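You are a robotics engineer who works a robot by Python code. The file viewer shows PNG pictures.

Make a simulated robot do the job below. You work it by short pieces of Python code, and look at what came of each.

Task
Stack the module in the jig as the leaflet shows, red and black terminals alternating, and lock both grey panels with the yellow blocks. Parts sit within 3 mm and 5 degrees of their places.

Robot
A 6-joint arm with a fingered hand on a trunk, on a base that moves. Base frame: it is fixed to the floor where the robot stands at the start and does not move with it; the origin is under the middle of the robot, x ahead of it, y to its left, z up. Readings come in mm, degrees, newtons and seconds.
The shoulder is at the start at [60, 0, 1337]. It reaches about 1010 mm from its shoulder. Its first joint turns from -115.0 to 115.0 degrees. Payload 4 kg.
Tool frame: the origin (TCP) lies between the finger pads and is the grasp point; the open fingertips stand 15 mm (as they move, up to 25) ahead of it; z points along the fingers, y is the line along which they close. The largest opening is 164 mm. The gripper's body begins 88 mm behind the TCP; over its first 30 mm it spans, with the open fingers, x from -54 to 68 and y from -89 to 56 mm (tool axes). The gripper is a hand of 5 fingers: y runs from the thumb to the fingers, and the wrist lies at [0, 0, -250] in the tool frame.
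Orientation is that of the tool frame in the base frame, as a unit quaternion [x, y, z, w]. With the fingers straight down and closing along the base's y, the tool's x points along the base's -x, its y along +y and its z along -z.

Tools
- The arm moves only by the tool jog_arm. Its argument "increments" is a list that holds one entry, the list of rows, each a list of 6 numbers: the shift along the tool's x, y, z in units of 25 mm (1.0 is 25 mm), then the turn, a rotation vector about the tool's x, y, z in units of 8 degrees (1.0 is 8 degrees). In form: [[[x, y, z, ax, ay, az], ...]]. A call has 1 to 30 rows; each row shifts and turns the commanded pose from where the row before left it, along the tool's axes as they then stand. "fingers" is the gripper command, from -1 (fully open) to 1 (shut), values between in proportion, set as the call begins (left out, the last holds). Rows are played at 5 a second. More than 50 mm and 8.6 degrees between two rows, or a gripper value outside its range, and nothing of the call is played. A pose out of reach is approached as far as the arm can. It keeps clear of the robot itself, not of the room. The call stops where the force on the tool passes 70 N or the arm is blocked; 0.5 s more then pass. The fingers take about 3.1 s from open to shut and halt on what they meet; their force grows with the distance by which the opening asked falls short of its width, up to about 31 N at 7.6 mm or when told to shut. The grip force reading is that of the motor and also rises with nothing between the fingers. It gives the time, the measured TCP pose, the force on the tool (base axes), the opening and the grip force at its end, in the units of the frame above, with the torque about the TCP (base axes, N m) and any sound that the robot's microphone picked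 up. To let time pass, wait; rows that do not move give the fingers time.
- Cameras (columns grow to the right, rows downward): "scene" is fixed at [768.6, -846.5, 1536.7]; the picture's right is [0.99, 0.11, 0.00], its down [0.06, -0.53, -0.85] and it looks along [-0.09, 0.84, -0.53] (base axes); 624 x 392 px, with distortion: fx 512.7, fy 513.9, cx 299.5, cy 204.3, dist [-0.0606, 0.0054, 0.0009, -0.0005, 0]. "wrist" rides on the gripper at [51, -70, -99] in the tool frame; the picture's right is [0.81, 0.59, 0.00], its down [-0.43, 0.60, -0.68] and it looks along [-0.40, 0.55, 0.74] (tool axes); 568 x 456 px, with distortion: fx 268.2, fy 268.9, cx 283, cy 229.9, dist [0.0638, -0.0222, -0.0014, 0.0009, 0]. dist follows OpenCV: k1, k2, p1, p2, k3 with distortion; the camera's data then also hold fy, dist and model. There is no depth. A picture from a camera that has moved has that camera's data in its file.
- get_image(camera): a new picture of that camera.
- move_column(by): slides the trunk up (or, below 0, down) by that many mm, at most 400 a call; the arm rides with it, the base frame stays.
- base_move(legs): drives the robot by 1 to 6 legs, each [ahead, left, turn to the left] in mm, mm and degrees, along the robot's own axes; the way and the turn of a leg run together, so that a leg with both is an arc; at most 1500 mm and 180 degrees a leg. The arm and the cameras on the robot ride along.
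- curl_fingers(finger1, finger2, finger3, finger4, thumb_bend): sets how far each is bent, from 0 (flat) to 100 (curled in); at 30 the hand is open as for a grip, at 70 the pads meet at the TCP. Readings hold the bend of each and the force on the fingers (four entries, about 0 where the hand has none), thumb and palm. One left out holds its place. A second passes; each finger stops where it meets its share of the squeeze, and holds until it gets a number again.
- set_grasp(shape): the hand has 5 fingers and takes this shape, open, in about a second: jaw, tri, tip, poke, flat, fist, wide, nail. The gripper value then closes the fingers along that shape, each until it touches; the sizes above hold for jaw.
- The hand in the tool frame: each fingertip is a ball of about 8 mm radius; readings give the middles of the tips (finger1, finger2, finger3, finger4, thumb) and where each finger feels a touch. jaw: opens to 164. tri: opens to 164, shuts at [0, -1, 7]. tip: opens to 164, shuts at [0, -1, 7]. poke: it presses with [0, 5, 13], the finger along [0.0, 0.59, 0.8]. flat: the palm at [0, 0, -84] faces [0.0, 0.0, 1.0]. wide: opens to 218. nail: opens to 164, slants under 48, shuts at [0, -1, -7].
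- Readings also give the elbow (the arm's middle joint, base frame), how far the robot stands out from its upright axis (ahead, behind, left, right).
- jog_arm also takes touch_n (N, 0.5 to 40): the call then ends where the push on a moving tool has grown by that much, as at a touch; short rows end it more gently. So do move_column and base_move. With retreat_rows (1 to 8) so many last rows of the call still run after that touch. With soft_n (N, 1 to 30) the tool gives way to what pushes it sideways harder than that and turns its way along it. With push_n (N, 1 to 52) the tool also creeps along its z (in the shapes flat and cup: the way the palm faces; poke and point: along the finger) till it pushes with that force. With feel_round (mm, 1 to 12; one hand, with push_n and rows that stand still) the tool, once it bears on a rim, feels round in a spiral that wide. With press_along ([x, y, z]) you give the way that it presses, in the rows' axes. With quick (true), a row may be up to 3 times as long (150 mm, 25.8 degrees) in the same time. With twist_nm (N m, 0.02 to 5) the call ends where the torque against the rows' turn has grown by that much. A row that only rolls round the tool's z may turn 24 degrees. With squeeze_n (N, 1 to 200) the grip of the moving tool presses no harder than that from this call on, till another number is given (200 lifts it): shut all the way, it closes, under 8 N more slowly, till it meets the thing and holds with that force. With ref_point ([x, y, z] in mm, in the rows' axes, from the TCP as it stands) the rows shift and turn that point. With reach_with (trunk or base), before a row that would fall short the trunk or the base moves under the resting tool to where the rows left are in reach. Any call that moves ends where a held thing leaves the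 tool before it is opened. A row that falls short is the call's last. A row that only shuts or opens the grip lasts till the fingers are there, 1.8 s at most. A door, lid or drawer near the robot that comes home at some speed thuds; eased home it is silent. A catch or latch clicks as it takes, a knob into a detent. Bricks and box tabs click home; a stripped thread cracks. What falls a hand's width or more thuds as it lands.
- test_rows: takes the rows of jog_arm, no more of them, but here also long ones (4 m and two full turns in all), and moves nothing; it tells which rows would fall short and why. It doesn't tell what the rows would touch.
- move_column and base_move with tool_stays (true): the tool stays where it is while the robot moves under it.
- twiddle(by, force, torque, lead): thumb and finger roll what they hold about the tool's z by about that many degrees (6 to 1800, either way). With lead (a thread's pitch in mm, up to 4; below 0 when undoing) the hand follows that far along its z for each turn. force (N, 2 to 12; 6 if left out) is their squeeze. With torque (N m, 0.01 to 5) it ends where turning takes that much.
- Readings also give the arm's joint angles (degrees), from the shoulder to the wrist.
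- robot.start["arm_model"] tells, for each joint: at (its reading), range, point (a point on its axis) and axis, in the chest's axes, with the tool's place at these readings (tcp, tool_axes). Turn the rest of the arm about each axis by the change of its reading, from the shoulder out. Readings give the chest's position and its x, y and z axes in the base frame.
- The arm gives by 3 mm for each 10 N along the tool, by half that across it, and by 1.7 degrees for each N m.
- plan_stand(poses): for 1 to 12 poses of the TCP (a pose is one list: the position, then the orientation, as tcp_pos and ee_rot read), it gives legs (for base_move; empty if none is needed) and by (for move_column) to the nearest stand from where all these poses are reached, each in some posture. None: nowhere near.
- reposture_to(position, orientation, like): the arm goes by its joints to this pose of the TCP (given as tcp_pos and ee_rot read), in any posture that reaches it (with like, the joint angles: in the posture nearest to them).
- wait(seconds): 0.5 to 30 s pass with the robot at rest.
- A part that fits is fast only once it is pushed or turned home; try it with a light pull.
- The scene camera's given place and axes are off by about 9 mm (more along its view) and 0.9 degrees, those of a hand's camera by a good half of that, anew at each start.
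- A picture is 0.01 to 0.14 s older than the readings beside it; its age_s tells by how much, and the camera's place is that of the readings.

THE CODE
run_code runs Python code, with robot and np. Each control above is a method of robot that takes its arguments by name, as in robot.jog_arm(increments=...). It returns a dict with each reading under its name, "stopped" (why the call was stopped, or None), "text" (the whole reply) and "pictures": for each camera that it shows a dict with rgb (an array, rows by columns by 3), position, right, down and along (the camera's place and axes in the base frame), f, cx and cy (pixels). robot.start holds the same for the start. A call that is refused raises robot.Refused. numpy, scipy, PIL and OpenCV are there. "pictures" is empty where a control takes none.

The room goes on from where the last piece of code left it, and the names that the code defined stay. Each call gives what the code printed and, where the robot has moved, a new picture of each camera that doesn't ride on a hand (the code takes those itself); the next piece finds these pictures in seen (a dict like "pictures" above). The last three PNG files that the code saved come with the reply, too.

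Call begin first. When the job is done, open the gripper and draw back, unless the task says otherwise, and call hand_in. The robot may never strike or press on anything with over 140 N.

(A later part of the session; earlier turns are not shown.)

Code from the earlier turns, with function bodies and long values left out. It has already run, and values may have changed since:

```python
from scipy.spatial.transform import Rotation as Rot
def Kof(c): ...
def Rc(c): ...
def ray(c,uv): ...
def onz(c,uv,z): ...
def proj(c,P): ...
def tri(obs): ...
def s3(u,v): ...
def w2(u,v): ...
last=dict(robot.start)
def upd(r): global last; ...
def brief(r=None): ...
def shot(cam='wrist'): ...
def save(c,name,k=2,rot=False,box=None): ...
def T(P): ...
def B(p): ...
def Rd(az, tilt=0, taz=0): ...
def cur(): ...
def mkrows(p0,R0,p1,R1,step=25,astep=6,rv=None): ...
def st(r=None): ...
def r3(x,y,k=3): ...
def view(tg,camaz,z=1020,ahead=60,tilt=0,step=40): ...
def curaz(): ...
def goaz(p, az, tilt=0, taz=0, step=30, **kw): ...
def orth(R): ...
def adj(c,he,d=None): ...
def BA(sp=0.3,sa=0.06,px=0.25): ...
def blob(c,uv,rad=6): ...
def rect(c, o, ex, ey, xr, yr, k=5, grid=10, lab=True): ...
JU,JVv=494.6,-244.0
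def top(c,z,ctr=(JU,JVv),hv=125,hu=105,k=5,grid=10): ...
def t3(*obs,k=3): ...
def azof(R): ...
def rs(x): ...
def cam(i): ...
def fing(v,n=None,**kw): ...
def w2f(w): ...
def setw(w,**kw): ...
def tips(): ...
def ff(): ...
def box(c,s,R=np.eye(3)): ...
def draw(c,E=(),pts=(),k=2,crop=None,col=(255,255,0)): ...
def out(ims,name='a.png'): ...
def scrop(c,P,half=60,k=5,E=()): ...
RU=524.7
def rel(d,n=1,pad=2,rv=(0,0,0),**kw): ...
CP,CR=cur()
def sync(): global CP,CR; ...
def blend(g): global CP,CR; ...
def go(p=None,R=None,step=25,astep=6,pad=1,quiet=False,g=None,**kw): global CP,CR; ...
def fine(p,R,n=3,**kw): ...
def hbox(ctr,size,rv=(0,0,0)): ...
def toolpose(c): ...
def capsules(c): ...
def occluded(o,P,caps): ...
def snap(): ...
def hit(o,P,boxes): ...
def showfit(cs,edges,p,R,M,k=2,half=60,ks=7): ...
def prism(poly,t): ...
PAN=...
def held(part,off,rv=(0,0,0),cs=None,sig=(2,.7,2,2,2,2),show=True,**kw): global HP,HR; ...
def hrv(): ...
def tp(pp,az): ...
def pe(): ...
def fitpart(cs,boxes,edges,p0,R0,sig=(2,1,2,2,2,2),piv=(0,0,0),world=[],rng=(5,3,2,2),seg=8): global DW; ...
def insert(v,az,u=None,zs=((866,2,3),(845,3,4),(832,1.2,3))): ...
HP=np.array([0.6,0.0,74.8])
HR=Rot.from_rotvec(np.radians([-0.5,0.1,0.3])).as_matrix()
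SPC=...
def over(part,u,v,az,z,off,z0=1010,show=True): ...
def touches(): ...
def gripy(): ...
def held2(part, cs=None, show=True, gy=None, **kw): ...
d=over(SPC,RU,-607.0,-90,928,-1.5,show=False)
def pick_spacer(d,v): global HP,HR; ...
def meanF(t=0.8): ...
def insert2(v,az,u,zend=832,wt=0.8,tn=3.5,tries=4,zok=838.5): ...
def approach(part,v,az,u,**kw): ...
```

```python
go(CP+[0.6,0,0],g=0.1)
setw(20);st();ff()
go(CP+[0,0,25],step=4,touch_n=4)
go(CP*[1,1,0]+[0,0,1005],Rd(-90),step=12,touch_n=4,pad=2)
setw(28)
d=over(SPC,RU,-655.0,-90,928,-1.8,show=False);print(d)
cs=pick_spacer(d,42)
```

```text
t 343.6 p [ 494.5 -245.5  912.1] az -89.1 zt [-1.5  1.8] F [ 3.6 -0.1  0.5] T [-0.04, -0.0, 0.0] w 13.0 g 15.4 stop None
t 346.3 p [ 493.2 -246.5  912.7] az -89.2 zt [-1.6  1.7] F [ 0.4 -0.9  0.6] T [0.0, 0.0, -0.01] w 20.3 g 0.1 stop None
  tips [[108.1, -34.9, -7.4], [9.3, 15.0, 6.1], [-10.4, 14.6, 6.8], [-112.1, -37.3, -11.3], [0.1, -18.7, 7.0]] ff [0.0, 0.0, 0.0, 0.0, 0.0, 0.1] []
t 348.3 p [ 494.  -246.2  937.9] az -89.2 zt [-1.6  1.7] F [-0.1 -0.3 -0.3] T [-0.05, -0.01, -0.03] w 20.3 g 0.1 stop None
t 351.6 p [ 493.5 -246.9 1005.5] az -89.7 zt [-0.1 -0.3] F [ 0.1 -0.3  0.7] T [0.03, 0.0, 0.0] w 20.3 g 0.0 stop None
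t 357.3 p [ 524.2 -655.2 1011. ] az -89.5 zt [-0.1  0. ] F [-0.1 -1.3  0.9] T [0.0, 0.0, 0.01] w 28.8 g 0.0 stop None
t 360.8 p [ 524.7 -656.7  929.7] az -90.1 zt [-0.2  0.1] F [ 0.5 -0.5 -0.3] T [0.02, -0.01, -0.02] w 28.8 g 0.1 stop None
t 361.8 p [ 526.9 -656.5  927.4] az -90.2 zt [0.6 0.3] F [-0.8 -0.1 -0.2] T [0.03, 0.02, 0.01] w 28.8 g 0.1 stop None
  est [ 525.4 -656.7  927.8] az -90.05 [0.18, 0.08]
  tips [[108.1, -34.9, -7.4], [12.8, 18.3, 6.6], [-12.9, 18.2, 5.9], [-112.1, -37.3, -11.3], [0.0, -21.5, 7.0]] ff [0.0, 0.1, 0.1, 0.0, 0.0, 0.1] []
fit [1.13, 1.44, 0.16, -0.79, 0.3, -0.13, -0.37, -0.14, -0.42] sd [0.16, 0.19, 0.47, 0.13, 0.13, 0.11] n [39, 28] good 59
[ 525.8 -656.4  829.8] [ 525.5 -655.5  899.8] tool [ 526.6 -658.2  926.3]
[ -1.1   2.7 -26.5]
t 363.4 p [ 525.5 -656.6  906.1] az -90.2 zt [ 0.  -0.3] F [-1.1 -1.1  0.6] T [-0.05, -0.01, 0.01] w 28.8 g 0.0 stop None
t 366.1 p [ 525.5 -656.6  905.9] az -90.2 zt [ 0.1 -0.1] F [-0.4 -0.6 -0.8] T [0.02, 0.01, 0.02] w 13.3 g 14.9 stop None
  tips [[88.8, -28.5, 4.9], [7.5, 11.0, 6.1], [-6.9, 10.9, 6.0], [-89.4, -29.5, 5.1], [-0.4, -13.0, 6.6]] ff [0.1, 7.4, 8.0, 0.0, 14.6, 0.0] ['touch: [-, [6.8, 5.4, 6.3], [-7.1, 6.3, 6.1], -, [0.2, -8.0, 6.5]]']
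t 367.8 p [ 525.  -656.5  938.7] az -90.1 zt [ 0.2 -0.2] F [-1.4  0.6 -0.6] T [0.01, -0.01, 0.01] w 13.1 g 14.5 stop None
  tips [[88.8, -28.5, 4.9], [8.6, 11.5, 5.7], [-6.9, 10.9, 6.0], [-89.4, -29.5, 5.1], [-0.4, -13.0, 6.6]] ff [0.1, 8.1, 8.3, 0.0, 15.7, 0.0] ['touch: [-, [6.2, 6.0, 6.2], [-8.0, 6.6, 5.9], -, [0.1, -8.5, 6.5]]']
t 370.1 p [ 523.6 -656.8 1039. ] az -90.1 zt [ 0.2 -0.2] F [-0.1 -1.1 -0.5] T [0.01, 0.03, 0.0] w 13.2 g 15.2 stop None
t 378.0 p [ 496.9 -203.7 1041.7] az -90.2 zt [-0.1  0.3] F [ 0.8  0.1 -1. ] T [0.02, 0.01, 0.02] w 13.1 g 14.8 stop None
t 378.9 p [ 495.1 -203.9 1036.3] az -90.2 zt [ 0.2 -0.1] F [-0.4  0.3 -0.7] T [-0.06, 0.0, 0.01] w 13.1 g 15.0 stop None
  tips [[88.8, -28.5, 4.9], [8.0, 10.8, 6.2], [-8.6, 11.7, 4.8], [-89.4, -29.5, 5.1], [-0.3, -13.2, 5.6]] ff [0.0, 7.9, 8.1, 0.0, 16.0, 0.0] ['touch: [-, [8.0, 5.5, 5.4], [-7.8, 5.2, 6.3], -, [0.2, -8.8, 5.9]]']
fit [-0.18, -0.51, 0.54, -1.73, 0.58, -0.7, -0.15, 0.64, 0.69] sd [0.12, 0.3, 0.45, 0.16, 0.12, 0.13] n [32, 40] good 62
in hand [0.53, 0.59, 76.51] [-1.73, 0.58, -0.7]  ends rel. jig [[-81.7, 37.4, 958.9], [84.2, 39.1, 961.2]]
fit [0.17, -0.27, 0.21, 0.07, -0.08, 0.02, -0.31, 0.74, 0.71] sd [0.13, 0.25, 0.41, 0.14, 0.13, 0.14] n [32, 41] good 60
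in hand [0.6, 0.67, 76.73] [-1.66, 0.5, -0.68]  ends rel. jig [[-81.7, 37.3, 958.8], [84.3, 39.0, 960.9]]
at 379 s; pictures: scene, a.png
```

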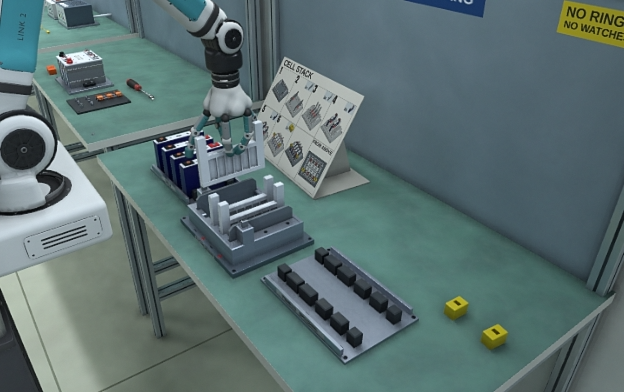

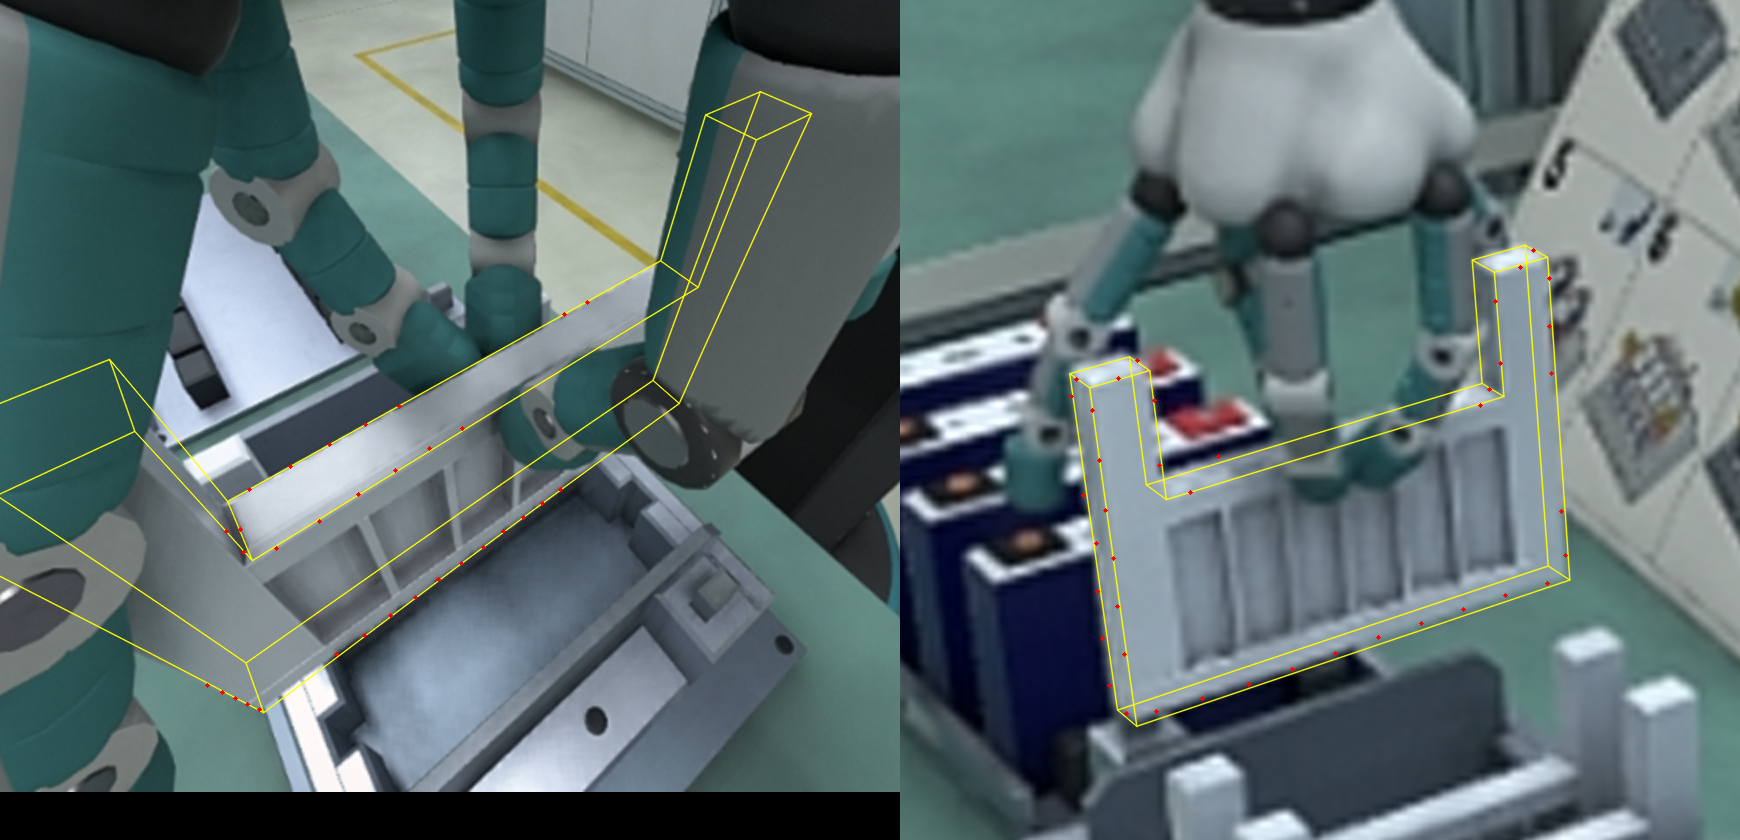

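```python
cs=approach(SPC,42,-90,JU+0.2,show=False)
z=insert2(42,-90,JU+0.2,tn=5,tries=3)
cs=held2(SPC)
```

```text
t 379.4 p [ 495.9 -203.1 1035.2] az -90.7 zt [-0.4  1.6] F [ 1.5  0.6 -0.9] T [0.05, 0.05, -0.02] w 13.1 g 15.4 stop None
t 382.3 p [ 493.1 -203.7  973. ] az -90.7 zt [-0.5  1.5] F [ 0.8  0.1 -1.7] T [0.01, 0.01, 0.0] w 14.3 g 15.7 stop None
t 383.9 p [ 495.8 -205.6  961.1] az -90.7 zt [-0.4  1.6] F [0.6 0.  0. ] T [-0.01, 0.01, -0.02] w 14.3 g 15.1 stop None
   part bottom rel jig [  1.3  39.9 884.4] est [  0.5  41.4 884.1]
fit [-0.26, -0.4, -1.09, 0.87, 1.3, 0.52, 0.12, 0.04, 0.25] sd [0.11, 0.24, 0.39, 0.13, 0.11, 0.14] n [28, 27] good 51
in hand [1.9, -0.41, 75.64] [-0.78, 1.8, -0.18]  ends rel. jig [[-80.7, 42.3, 882.3], [85.3, 41.0, 886.3]]
t 386.2 p [ 495.4 -203.4  948.8] az -90.2 zt [-1.3  1.4] F [1.  0.4 0.1] T [-0.01, 0.02, 0.01] w 13.5 g 14.9 stop stopped in row 9: the force on the tool changed by as much as was asked; the commanded pose now lies on the row's line, as far along as the tool got
  try 0 z 873.2 F [ 0.8 -0.9 -0.2] T [0.0, 0.0, -0.02] off [0. 0.]
  tips [[88.8, -28.5, 4.9], [8.0, 10.8, 6.2], [-8.6, 11.7, 4.8], [-89.4, -29.5, 5.1], [-0.1, -12.9, 6.5]] ff [0.0, 7.9, 8.9, 0.0, 16.9, 0.1] ['touch: [-, [8.3, 5.4, 6.4], [-7.6, 5.0, 5.8], -, [-0.2, -8.5, 6.8]]']
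t 393.4 p [ 495.5 -202.8  911.3] az -90.2 zt [-2.1  0.3] F [-2.8  0.2  1.4] T [-0.02, 0.01, 0.04] w 13.6 g 15.1 stop stopped in row 11: the force on the tool changed by as much as was asked; the commanded pose now lies on the row's line, as far along as the tool got
  try 1 z 835.6 F [-3.1 -0.2  0.6] T [0.01, 0.02, 0.0] off [ 0.7 -0.7]
  tips [[88.8, -28.5, 4.9], [8.0, 10.8, 6.2], [-8.6, 11.7, 4.8], [-89.4, -29.5, 5.1], [-0.1, -12.9, 6.5]] ff [0.0, 7.7, 9.6, 0.0, 17.5, 0.0] ['touch: [-, [7.7, 6.0, 6.8], [-7.8, 6.0, 5.8], -, [0.3, -8.1, 5.7]]']
fit [0.07, -0.3, 0.73, 0.75, 0.72, -0.03, 0.63, -0.24, 0.04] sd [0.1, 0.24, 0.39, 0.12, 0.14, 0.11] n [32, 27] good 52
in hand [2.86, -1.19, 76.35] [-0.03, 2.53, -0.23]  ends rel. jig [[-82.4, 42.2, 834.7], [83.6, 42.2, 836.0]]
at 394 s; pictures: scene, a.png
```

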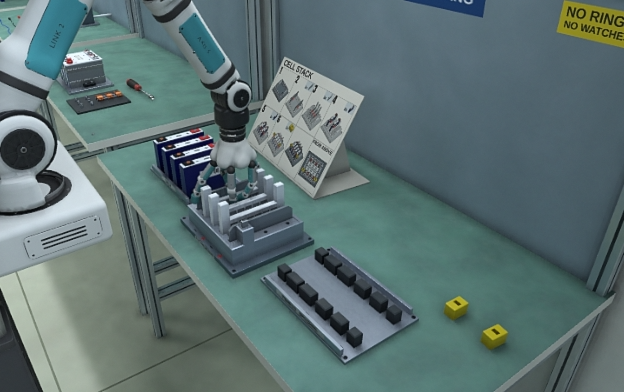

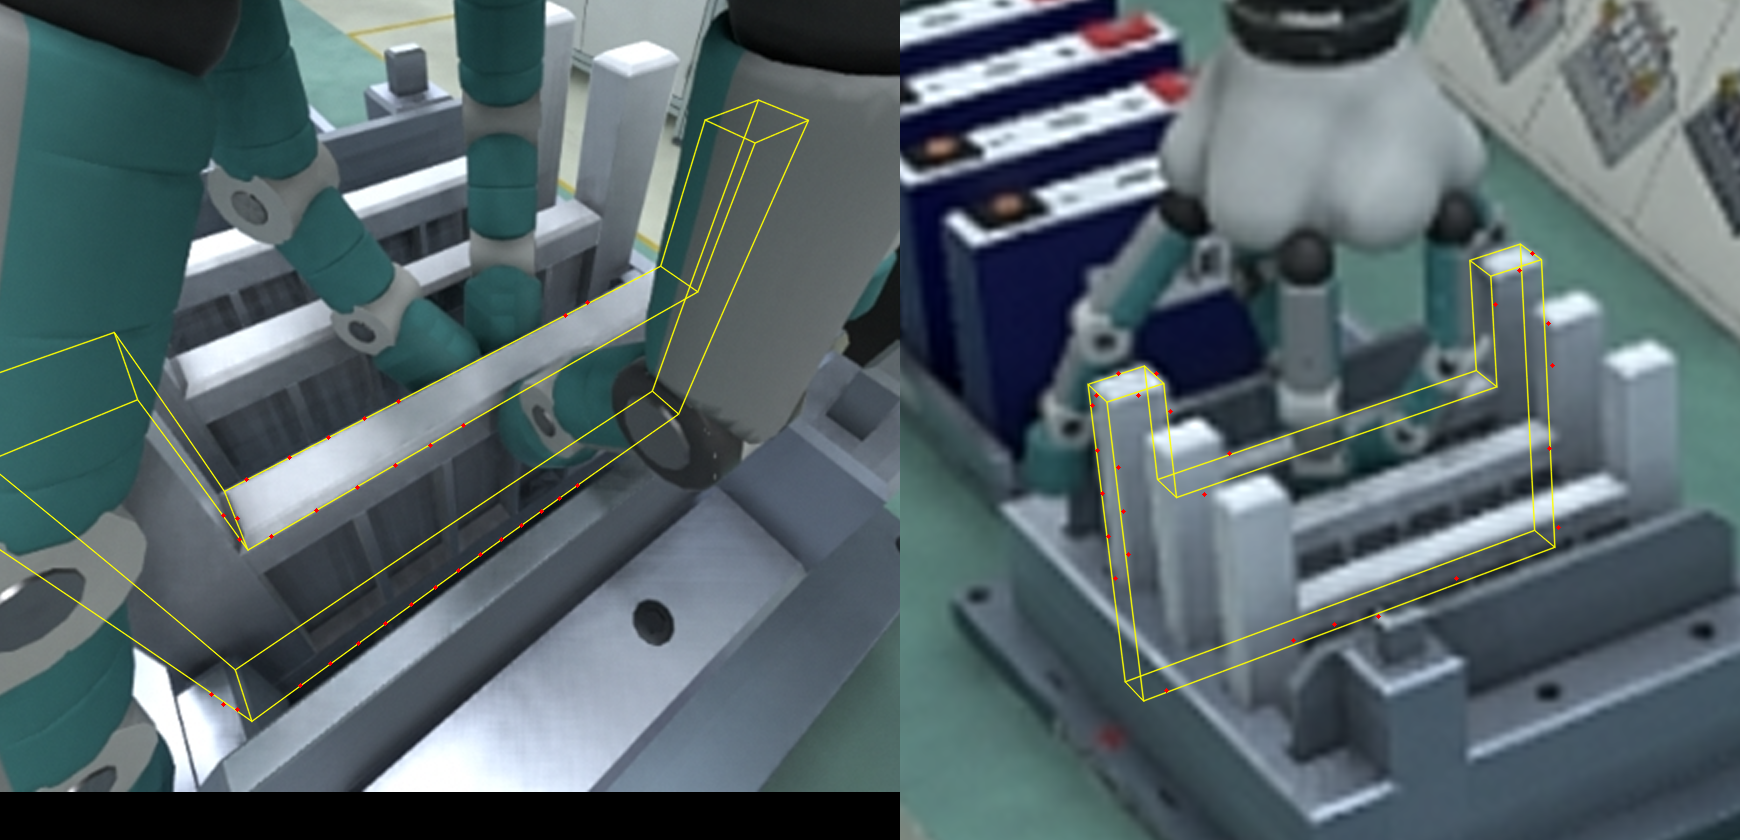

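```python
go(CP+[-0.9,0,0],g=0.1)
setw(18.5);st();ff()
go(CP+[0,0,25],step=4,touch_n=5)
go(CP*[1,1,0]+[0,0,1020],Rd(-90),step=12,touch_n=4,pad=2)
c=shot();out(draw(c,sum([box([JU,JVv+v,836+37.25],[166,14,74.5]) for v in(-42,0,42)],[]),k=2),'b.png')
setw(42)
CEL=dict(boxes=[((0,0,-48.25),(147,26,96.5))],edges=prism([(-73.5,0),(73.5,0),(73.5,-96.5),(-73.5,-96.5)],26),L=147)
CU=514.6
d=over(CEL,CU,-19.3,-90,950,-2.5,z0=1020);print(d)
```

```text
t 394.7 p [ 495.5 -202.8  911.2] az -90.2 zt [-1.9  0.4] F [-2.6 -0.1  0.5] T [0.01, 0.01, 0.04] w 14.1 g 14.6 stop None
t 398.5 p [ 496.  -202.6  910.9] az -90.2 zt [-1.8  0.8] F [ 0.1  0.2 -1.1] T [0.03, 0.02, -0.03] w 18.9 g 0.0 stop None
  tips [[90.3, -29.8, 4.0], [9.2, 12.8, 6.4], [-8.7, 13.2, 6.1], [-91.4, -30.5, 3.1], [-0.4, -16.0, 5.6]] ff [0.0, 0.3, 0.2, 0.0, 0.5, 0.1] ['touch: [-, -, -, -, [0.7, -7.4, 6.4]]']
t 400.6 p [ 495.6 -204.7  935.8] az -90.4 zt [-1.9  0.8] F [-0.2 -0.6 -0.5] T [-0.01, -0.02, -0.02] w 17.5 g 0.0 stop None
t 404.6 p [ 495.9 -204.3 1019.4] az -90.3 zt [0.3 0.2] F [ 0.3  0.4 -0.4] T [0.01, 0.02, -0.02] w 17.5 g 0.0 stop None
t 407.9 p [ 514.6  -22.1 1022.4] az -89.7 zt [ 0.  -0.3] F [-0.5  1.5  0. ] T [-0.02, 0.01, -0.02] w 41.4 g 0.0 stop None
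t 411.0 p [513.1 -22.1 953.7] az -90.3 zt [ 0.2 -0.2] F [ 0.1  0.2 -0.4] T [-0.01, -0.02, -0.01] w 41.4 g 0.0 stop None
t 412.5 p [513.3 -22.7 949.3] az -89.8 zt [-0.4  0.2] F [ 0.3  0.3 -0.9] T [-0.02, -0.04, -0.01] w 41.4 g 0.0 stop None
  est [514.2 -22.1 949.8] az -89.94 [-0.13, 0.05]
  tips [[112.9, -36.7, -11.2], [17.2, 23.6, 7.0], [-16.8, 24.3, 7.1], [-111.0, -35.8, -9.4], [0.2, -29.0, 7.2]] ff [0.0, 0.0, 0.1, 0.0, 0.0, 0.0] []
fit [1.54, -0.69, -0.81, -0.25, 0.01, -0.06, -1.86, 0.23, -0.92] sd [0.13, 0.14, 0.35, 0.09, 0.1, 0.08] n [50, 35] good 75
[516.1 -18.6 830.8] [516.1 -18.3 900.8] tool [514.3 -22.5 949.6]
[  1.9   4.1 -48.8]
at 412 s; pictures: scene, b.png, a.png
```

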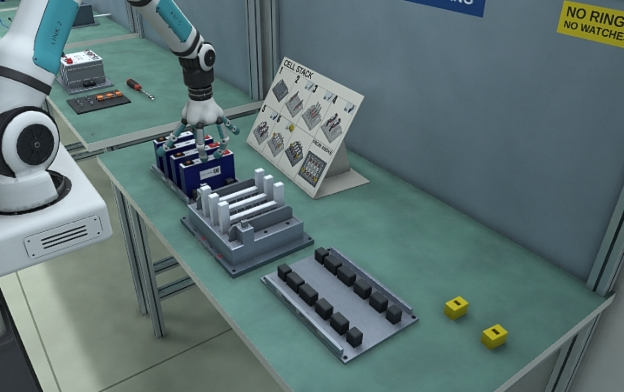

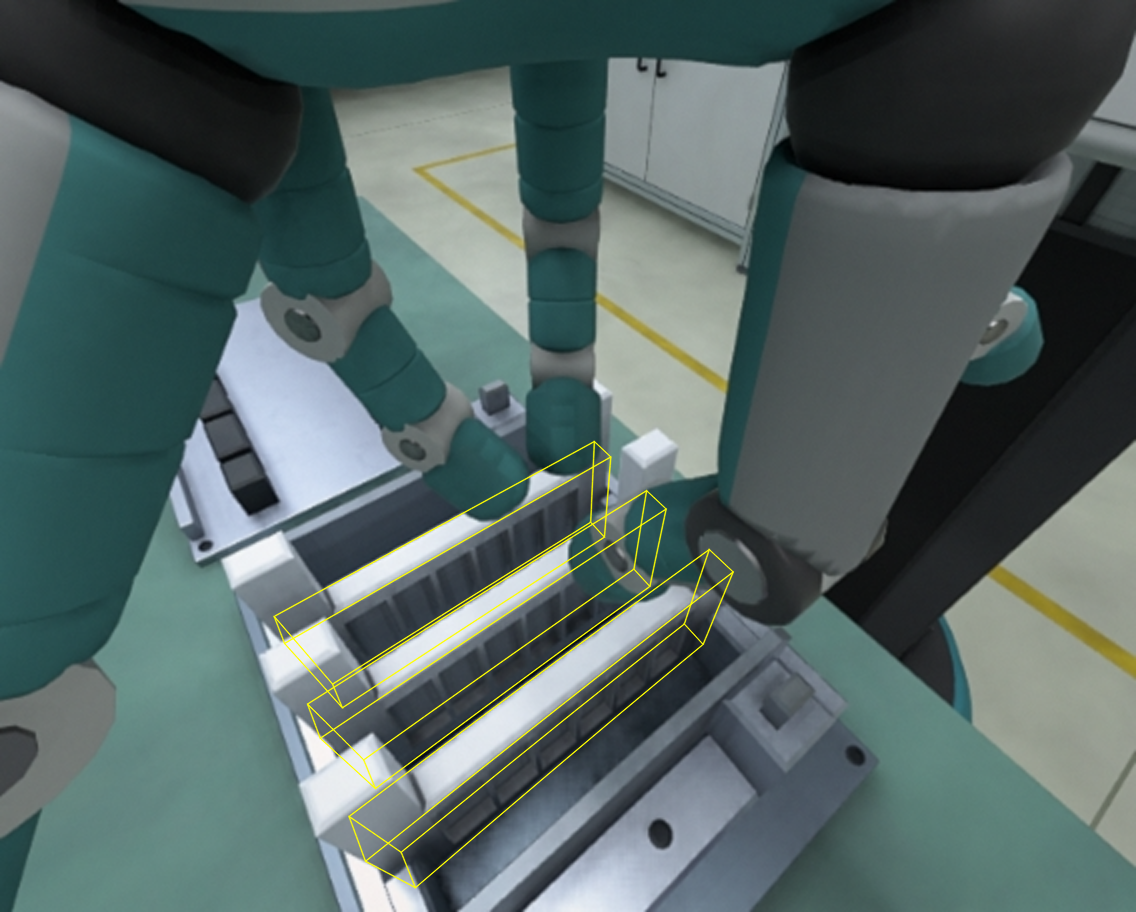

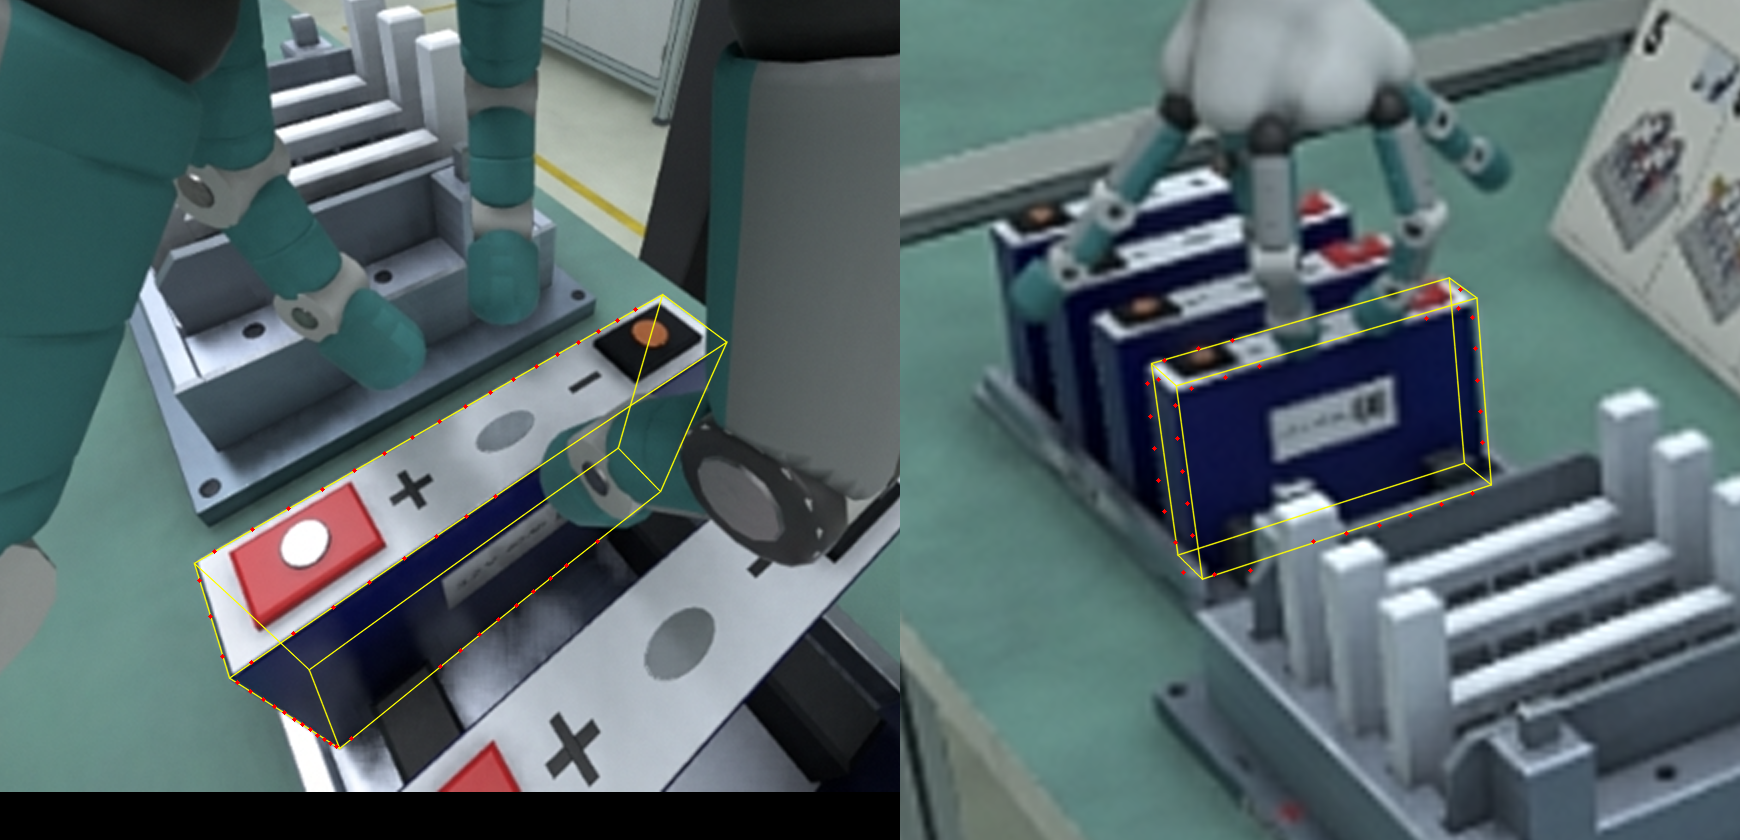

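```python
CEL=dict(boxes=[((0,0,-48),(148,26.3,96))],edges=prism([(-74,0),(74,0),(74,-96),(-74,-96)],26.3),L=148)
go(CP*[1,1,0]+[1.2,1.3,926.5],Rd(-90),step=4,touch_n=4,g=0.2)
r=fing(1,3,squeeze_n=28);r=fing(1,3);st();ff();print(r['bend'])
r=upd(robot.curl_fingers(finger1=0,finger4=0));st();ff();print(r['bend'],r['shape'])
print(meanF(1.0));st();ff()
```

```text
t 414.0 p [515.6 -20.3 925.5] az -89.8 zt [-0.4  0.2] F [-0.3  0.3  0. ] T [0.06, 0.0, -0.02] w 41.4 g 0.1 stop None
t 417.1 p [515.7 -20.3 925.1] az -89.7 zt [-0.4  0.2] F [-0.8 -0.3 -1.4] T [0.02, -0.01, 0.01] w 26.5 g 28.4 stop None
  tips [[89.9, -29.2, 4.9], [9.9, 15.6, 6.0], [-9.8, 15.7, 5.1], [-90.1, -28.1, 5.2], [-0.2, -19.7, 5.9]] ff [0.1, 15.0, 14.2, 0.0, 29.2, 0.0] ['touch: [-, [9.6, 10.8, 5.9], [-10.4, 11.1, 5.0], -, [-0.1, -15.5, 5.8]]']
[27.0, 65.0, 65.0, 26.0, 63.0]
t 418.0 p [515.9 -20.3 925.1] az -89.8 zt [-0.4  0.2] F [-0.4 -0.  -0.6] T [0.04, 0.03, 0.01] w 97.8 g 29.5 stop None
  tips [[110.4, -36.5, -10.0], [9.9, 15.6, 6.0], [-9.8, 15.7, 5.1], [-111.2, -36.0, -10.2], [-0.2, -19.7, 5.9]] ff [0.0, 15.3, 14.3, 0.1, 29.5, 0.0] ['touch: [-, [10.3, 10.6, 5.8], [-10.1, 11.2, 5.5], -, [-0.4, -16.3, 5.9]]']
[8.0, 65.0, 65.0, 7.0, 63.0] fingers
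[-0.2  0.3 -2.1]
t 419.0 p [515.9 -20.3 925.1] az -89.8 zt [-0.4  0.2] F [-0.2  0.3 -2.1] T [-0.0, 0.03, 0.01] w 96.9 g 29.7 stop None
  tips [[109.6, -35.3, -9.4], [9.9, 15.6, 6.0], [-9.8, 15.7, 5.1], [-112.4, -35.8, -11.2], [-0.2, -19.7, 5.9]] ff [0.0, 15.4, 14.3, 0.0, 29.4, 0.0] ['touch: [-, [9.8, 11.7, 6.2], [-10.0, 11.8, 5.2], -, [-0.2, -16.1, 5.2]]']
at 419 s; pictures: scene
```

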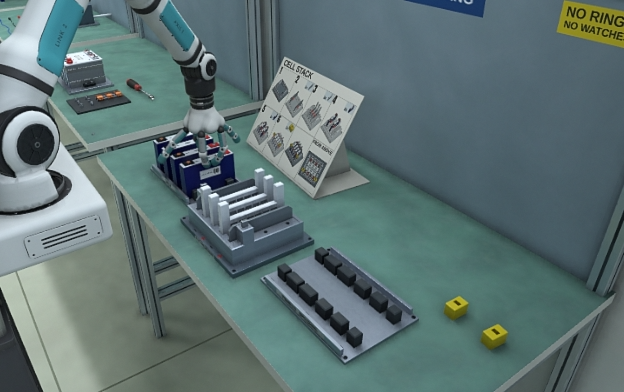

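```python
go(CP+[0,0,8],step=2,pad=2);print(meanF());ff()
go(CP+[0,0,26],step=4,pad=2);ff()
cs=held(CEL,[0,gripy(),95],(0,0,0),rng=(12,8,5,3,2,2),sig=(2,.5,2,3,3,2))
```

```text
t 421.1 p [515.9 -20.7 934. ] az -89.8 zt [-0.5  0.1] F [ 0.1 -0.3 -8.4] T [-0.03, -0.0, 0.0] w 96.8 g 29.7 stop None
[ 1.   0.1 -8. ]
  tips [[109.6, -35.3, -9.4], [9.9, 15.6, 6.0], [-9.8, 15.7, 5.1], [-112.4, -35.8, -11.2], [-0.2, -19.7, 5.9]] ff [0.0, 15.2, 13.9, 0.0, 29.2, 0.0] ['touch: [-, [10.6, 11.0, 6.4], [-9.6, 11.0, 5.2], -, [-0.3, -16.8, 6.5]]']
t 423.7 p [514.8 -21.2 959.3] az -89.8 zt [-0.5  0.1] F [ 0.7 -0.3 -7.9] T [0.01, 0.02, -0.02] w 96.8 g 29.3 stop None
  tips [[109.6, -35.3, -9.4], [9.9, 15.6, 6.0], [-9.8, 15.7, 5.1], [-112.4, -35.8, -11.2], [-0.2, -19.7, 5.9]] ff [0.0, 15.3, 13.8, 0.0, 29.2, 0.0] ['touch: [-, [9.7, 11.2, 6.5], [-10.3, 10.8, 4.7], -, [-0.4, -16.6, 5.5]]']
fit [-0.51, -0.65, 0.15, -0.69, 0.56, 0.0, -1.2, 0.63, 0.15] sd [0.1, 0.18, 0.27, 0.08, 0.09, 0.08] n [47, 36] good 79
in hand [0.34, -1.6, 95.14] [-0.69, 0.56, 0.0]  ends rel. jig [[-53.8, 223.7, 864.5], [94.2, 224.6, 864.9]]
at 424 s; pictures: scene, a.png
```

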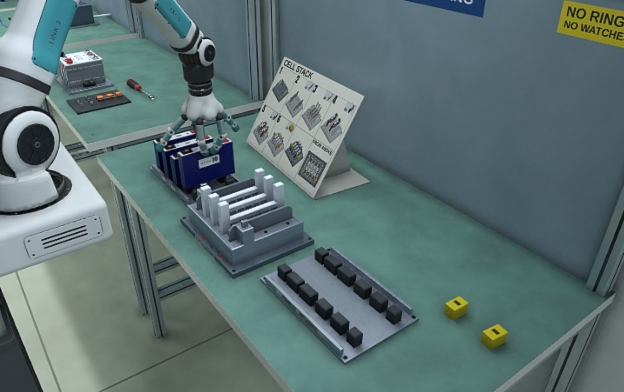

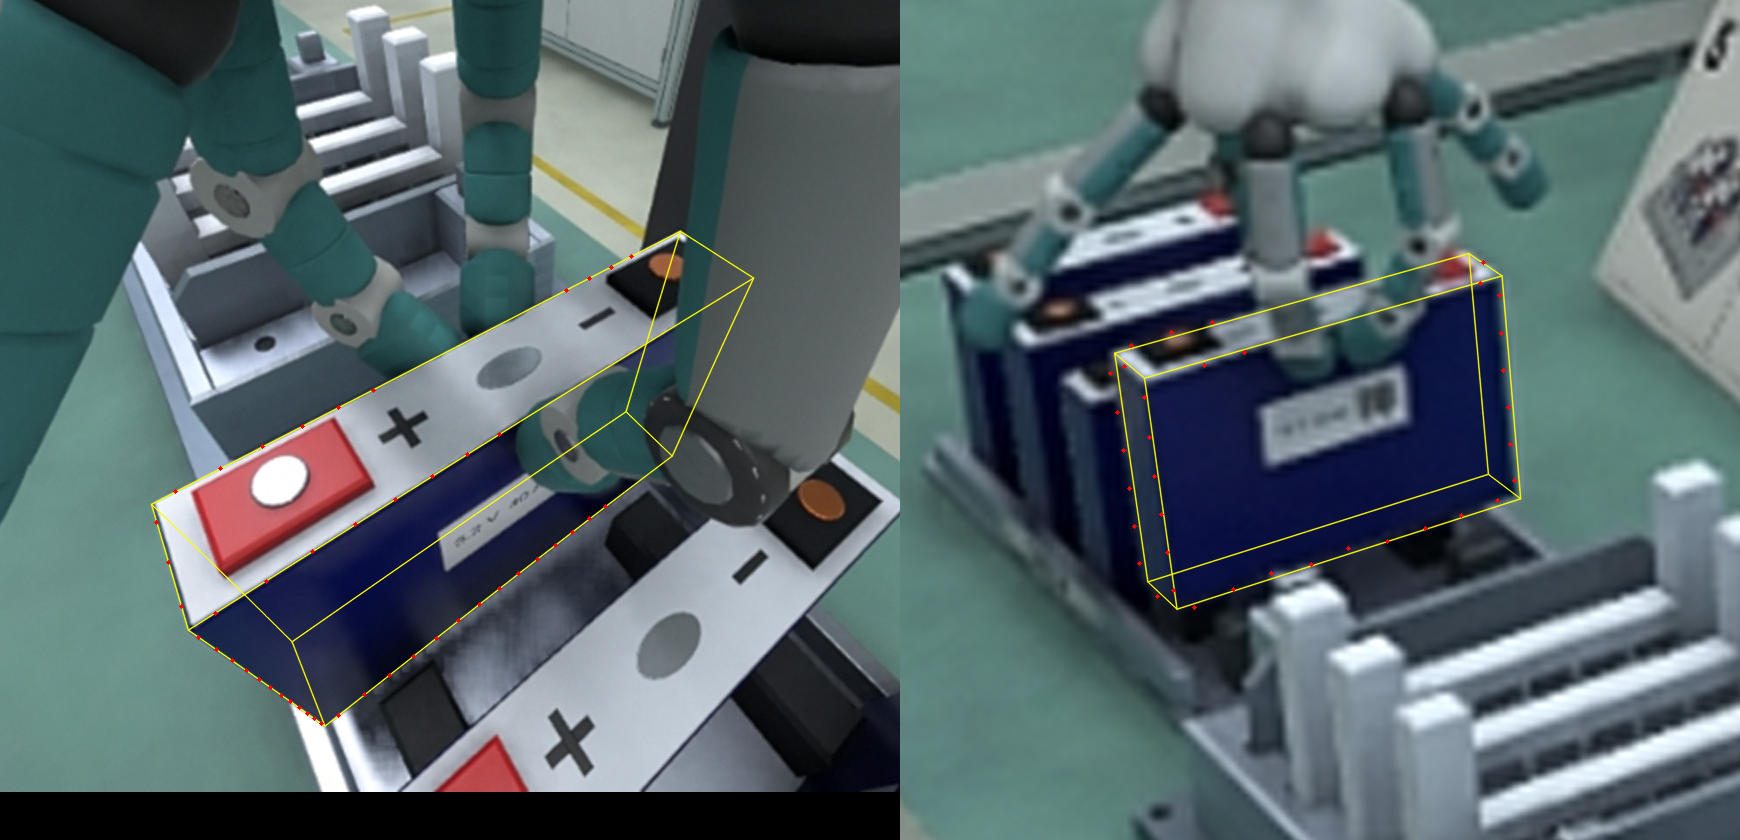

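```python
go(CP*[1,1,0]+[0,0,1050],step=10,pad=1)
go(*tp([JU,JVv+65.5,966],-90),step=10,pad=2)
go(*tp([JU,JVv+65.5,960],-90),step=4,pad=3);ff()
cs=held2(CEL,show=False,gy=gripy()-0.4)
r=go(*tp([JU,JVv+65.3,926],-90),step=4,touch_n=4,pad=1);pe()
if not r['stopped']: go(*tp([JU,JVv+63,921],-90),step=2,touch_n=4,pad=3);pe()
cs=held2(CEL,gy=gripy()-0.4)
```

```text
t 426.1 p [ 515.1  -20.8 1049.8] az -89.8 zt [-0.3  0.1] F [ 0.3  0.2 -7.2] T [-0.0, 0.03, 0.01] w 96.8 g 28.9 stop None
t 429.9 p [ 495.5 -181.3 1061.8] az -90.2 zt [-0.2  0.4] F [ 0.9  0.3 -8.2] T [0.0, -0.03, 0.04] w 96.8 g 29.3 stop None
t 431.0 p [ 495.9 -180.8 1055.1] az -90.3 zt [-0.4  0.9] F [-0.8 -0.3 -6.9] T [-0.04, 0.01, -0.02] w 96.8 g 29.1 stop None
  tips [[109.6, -35.3, -9.4], [9.9, 15.6, 6.0], [-9.8, 15.7, 5.1], [-112.4, -35.8, -11.2], [-0.2, -19.7, 5.9]] ff [0.1, 15.4, 13.6, 0.0, 29.1, 0.0] ['touch: [-, [10.0, 11.2, 5.9], [-10.1, 11.0, 4.9], -, [-0.3, -16.4, 5.8]]']
fit [0.03, -0.21, 0.3, -0.28, 0.2, -0.12, -0.44, 0.45, 0.31] sd [0.1, 0.17, 0.27, 0.08, 0.09, 0.09] n [46, 33] good 76
in hand [0.69, -1.13, 95.43] [-0.97, 0.76, -0.12]  ends rel. jig [[-73.8, 66.7, 958.0], [74.2, 66.6, 958.8]]
t 433.2 p [ 495.2 -181.4 1022.1] az -90.3 zt [-0.9  1.1] F [ 0.8  0.3 -7.7] T [-0.01, -0.02, -0.02] w 96.8 g 28.8 stop None
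   part bottom rel jig [ -0.3  65.5 926.7] est [ -0.1  65.4 926.3]
t 434.6 p [ 495.8 -181.8 1016.9] az -90.3 zt [-0.9  1.1] F [-0.1  0.1 -7.8] T [-0.02, -0.01, 0.01] w 96.8 g 29.6 stop None
   part bottom rel jig [  0.3  65.1 921.5] est [  0.1  63.6 921.2]
fit [-0.0, -0.26, 0.02, 0.01, 0.2, 0.04, -0.93, 0.57, 0.11] sd [0.09, 0.17, 0.27, 0.08, 0.09, 0.1] n [44, 30] good 72
in hand [1.0, -1.21, 95.45] [-0.96, 0.96, -0.08]  ends rel. jig [[-73.7, 63.6, 921.6], [74.3, 63.5, 921.8]]
at 435 s; pictures: scene, a.png
```

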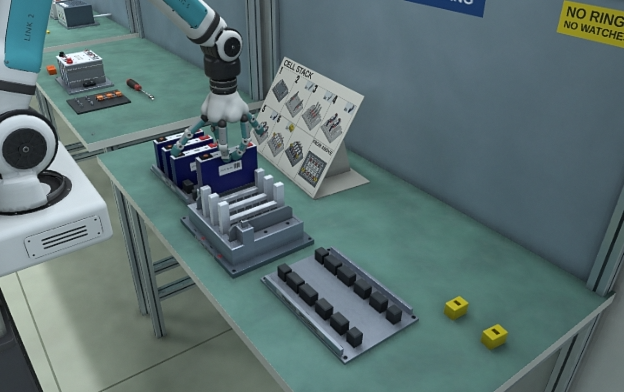

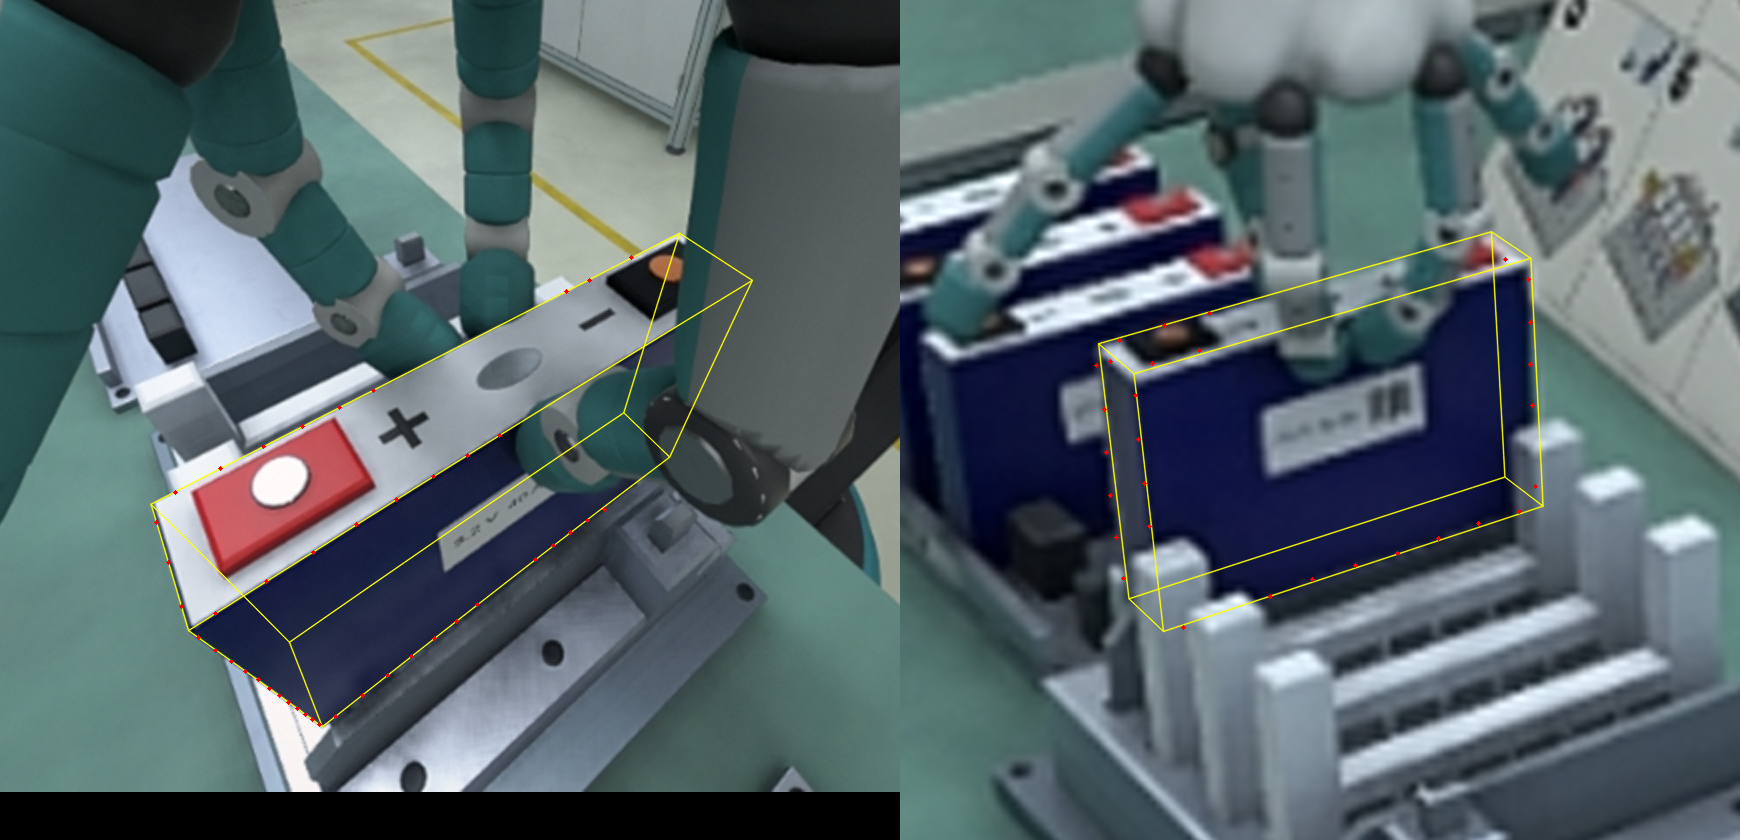

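```python
go(*tp([JU+0.4,JVv+62.0,920],-90),step=2,pad=2,g=0.15);print(meanF())
r=go(*tp([JU+0.4,JVv+62.0,906],-90),step=1.5,touch_n=4,pad=1,g=0.15);pe();print(meanF())
if not r['stopped']:
    r=go(*tp([JU+0.4,JVv+62.8,884],-90),step=3,touch_n=4,pad=2,g=0.2);pe();print(meanF())
cs=held2(CEL,gy=gripy()-0.4)
```

```text
t 435.3 p [ 495.6 -184.  1013.8] az -89.7 zt [-0.9  1.1] F [-0.1 -1.  -7.3] T [-0.0, 0.03, 0.01] w 96.8 g 29.4 stop None
[ 0.5  0.2 -8. ]
t 438.5 p [ 495.4 -184.3 1001.4] az -89.7 zt [-0.9  1.1] F [ 0.1 -0.2 -7. ] T [0.02, -0.03, -0.02] w 96.8 g 29.1 stop None
   part bottom rel jig [  0.2  62.8 906. ] est [  0.4  62.1 906. ]
[-0.2 -0.1 -7.7]
t 441.5 p [ 494.8 -183.7  980.1] az -90.2 zt [-1.  1.] F [ 0.   0.6 -8.4] T [0.03, 0.0, 0.02] w 96.8 g 29.1 stop None
   part bottom rel jig [ -0.5  63.1 884.7] est [  0.2  62.9 884.1]
[ 0.2 -0.4 -7.9]
fit [0.15, 0.2, 0.72, -0.55, 0.2, -0.25, -0.91, 0.42, -0.03] sd [0.1, 0.18, 0.3, 0.1, 0.12, 0.13] n [39, 28] good 54
in hand [1.47, 0.11, 96.14] [-1.51, 1.16, -0.32]  ends rel. jig [[-73.9, 60.8, 882.4], [74.1, 61.2, 882.8]]
at 442 s; pictures: scene, a.png
```

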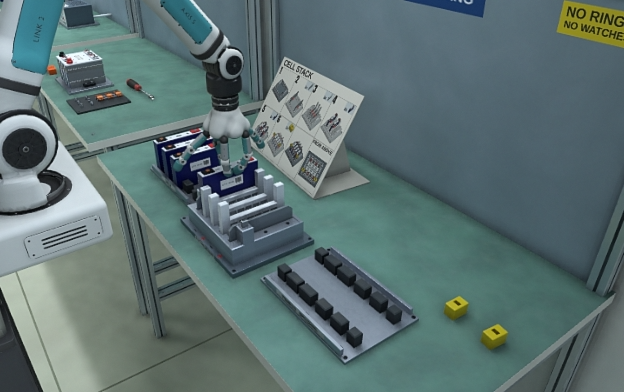

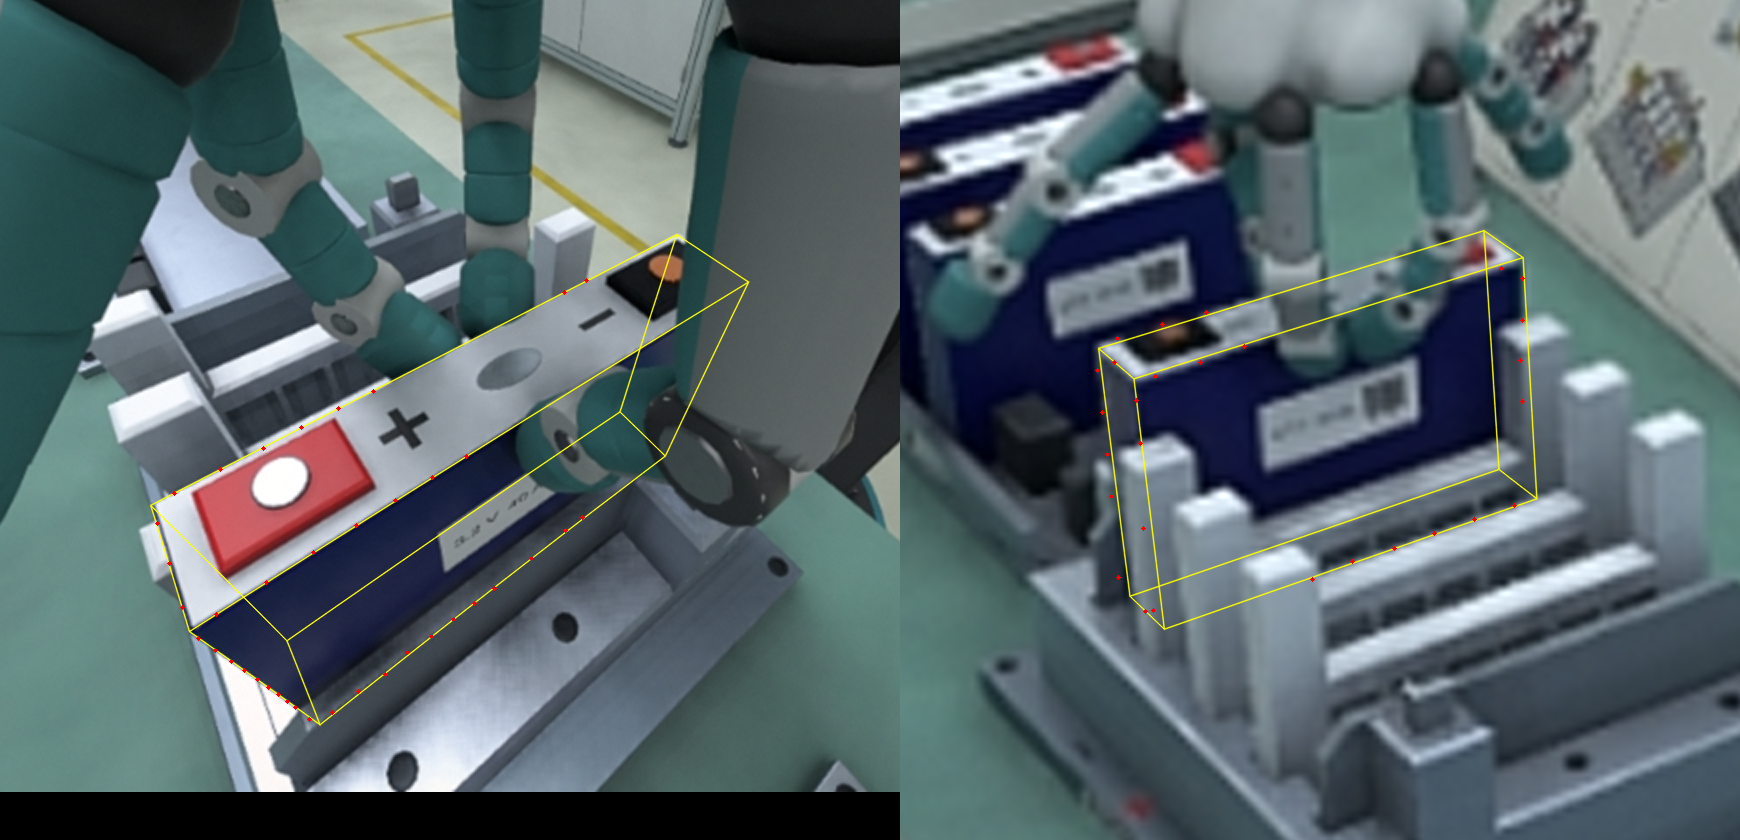

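```python
HP=np.array([1.0,-1.2,95.45]);HR=Rot.from_rotvec(np.radians([-0.96,0.96,-0.08])).as_matrix()
z=insert2(63,-90,JU+0.6,tn=7,tries=3)
```

```text
t 449.1 p [ 495.5 -182.6  932.5] az -90.2 zt [-0.9  0.9] F [-0.5  0.3 -4.5] T [-0.01, -0.03, -0.03] w 96.8 g 29.5 stop stopped in row 11: the force on the tool changed by as much as was asked; the commanded pose now lies on the row's line, as far along as the tool got
  try 0 z 837.2 F [-0.   0.4 -6.1] T [-0.01, -0.01, -0.03] off [0. 0.]
  tips [[109.6, -35.3, -9.4], [9.9, 15.6, 6.0], [-9.8, 15.7, 5.1], [-112.4, -35.8, -11.2], [-0.2, -19.7, 5.9]] ff [0.1, 15.8, 13.5, 0.0, 29.8, 0.0] ['touch: [-, [10.4, 10.4, 6.5], [-9.9, 10.6, 5.2], -, [0.1, -16.2, 6.3]]']
at 450 s; pictures: scene
```

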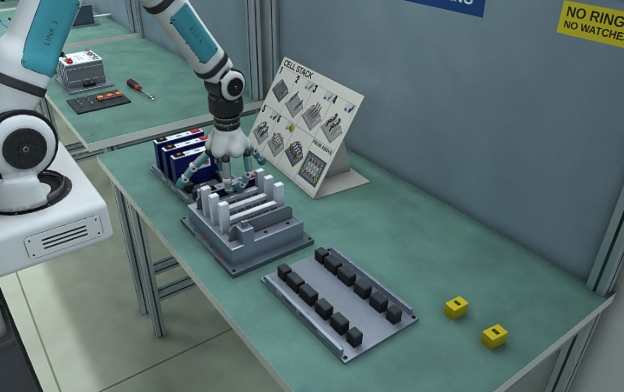

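```python
go(CP+[0,0,-1.8],step=0.6,g=0.1,pad=2);print(meanF());ff()
for sq in [15,8,5,3]:
    r=upd(robot.jog_arm(increments=[[[0]*6]*5],squeeze_n=sq));print(sq,r['gripper_force'],r['bend'],r['shape'],T(r['force']));ff()
```

```text
t 451.0 p [ 495.5 -182.6  932.3] az -90.2 zt [-0.9  0.9] F [-1.3 -0.9 -1.1] T [0.0, 0.0, 0.01] w 96.8 g 29.9 stop None
[-1.5 -1.2 -0.5]
  tips [[109.6, -35.3, -9.4], [9.9, 15.6, 6.0], [-9.8, 15.7, 5.1], [-112.4, -35.8, -11.2], [-0.2, -19.7, 5.9]] ff [0.0, 16.6, 14.4, 0.0, 29.9, 0.1] ['touch: [-, [10.3, 10.8, 5.8], [-10.4, 10.9, 5.2], -, [-0.4, -15.7, 6.6]]']
15 15.8 [9.0, 65.0, 66.0, 1.0, 63.0] fingers [-1.  -0.7  0.2]
  tips [[109.6, -35.3, -9.4], [10.6, 14.7, 6.2], [-9.8, 15.7, 5.1], [-112.4, -35.8, -11.2], [-0.1, -21.6, 7.1]] ff [0.1, 9.4, 6.7, 0.1, 15.4, 0.1] ['touch: [-, [10.6, 9.8, 6.3], [-10.2, 9.2, 5.3], -, [-0.2, -17.3, 6.8]]']
8 8.7 [0.0, 65.0, 65.0, 1.0, 63.0] fingers [-0.2 -0.7  1.4]
  tips [[112.5, -36.5, -11.0], [10.0, 15.5, 5.9], [-9.8, 15.7, 5.1], [-112.4, -35.8, -11.2], [-0.1, -21.6, 7.1]] ff [0.0, 4.3, 4.3, 0.0, 7.8, 0.1] ['touch: [-, [9.6, 9.7, 5.6], [-9.9, 9.4, 4.9], -, [0.3, -16.9, 6.7]]']
5 4.8 [0.0, 65.0, 65.0, 1.0, 63.0] fingers [-1.4 -1.2  1. ]
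  tips [[112.5, -36.5, -11.0], [10.1, 17.4, 5.8], [-9.6, 16.7, 5.7], [-112.4, -35.8, -11.2], [-0.1, -21.6, 7.1]] ff [0.0, 3.0, 2.7, 0.0, 4.7, 0.1] ['touch: [-, [9.7, 10.1, 6.5], [-9.5, 10.0, 6.1], -, [-0.2, -17.3, 7.0]]']
3 3.3 [0.0, 65.0, 65.0, 1.0, 63.0] fingers [ 0.6 -1.1 -0.1]
  tips [[112.5, -36.5, -11.0], [10.1, 17.4, 5.8], [-10.0, 18.1, 5.7], [-112.4, -35.8, -11.2], [-0.1, -21.6, 7.1]] ff [0.0, 2.3, 1.4, 0.0, 2.7, 0.0] ['touch: [-, [9.4, 10.9, 6.0], [-10.4, 11.3, 5.8], -, [-0.2, -16.0, 5.7]]']
at 456 s; pictures: scene
```

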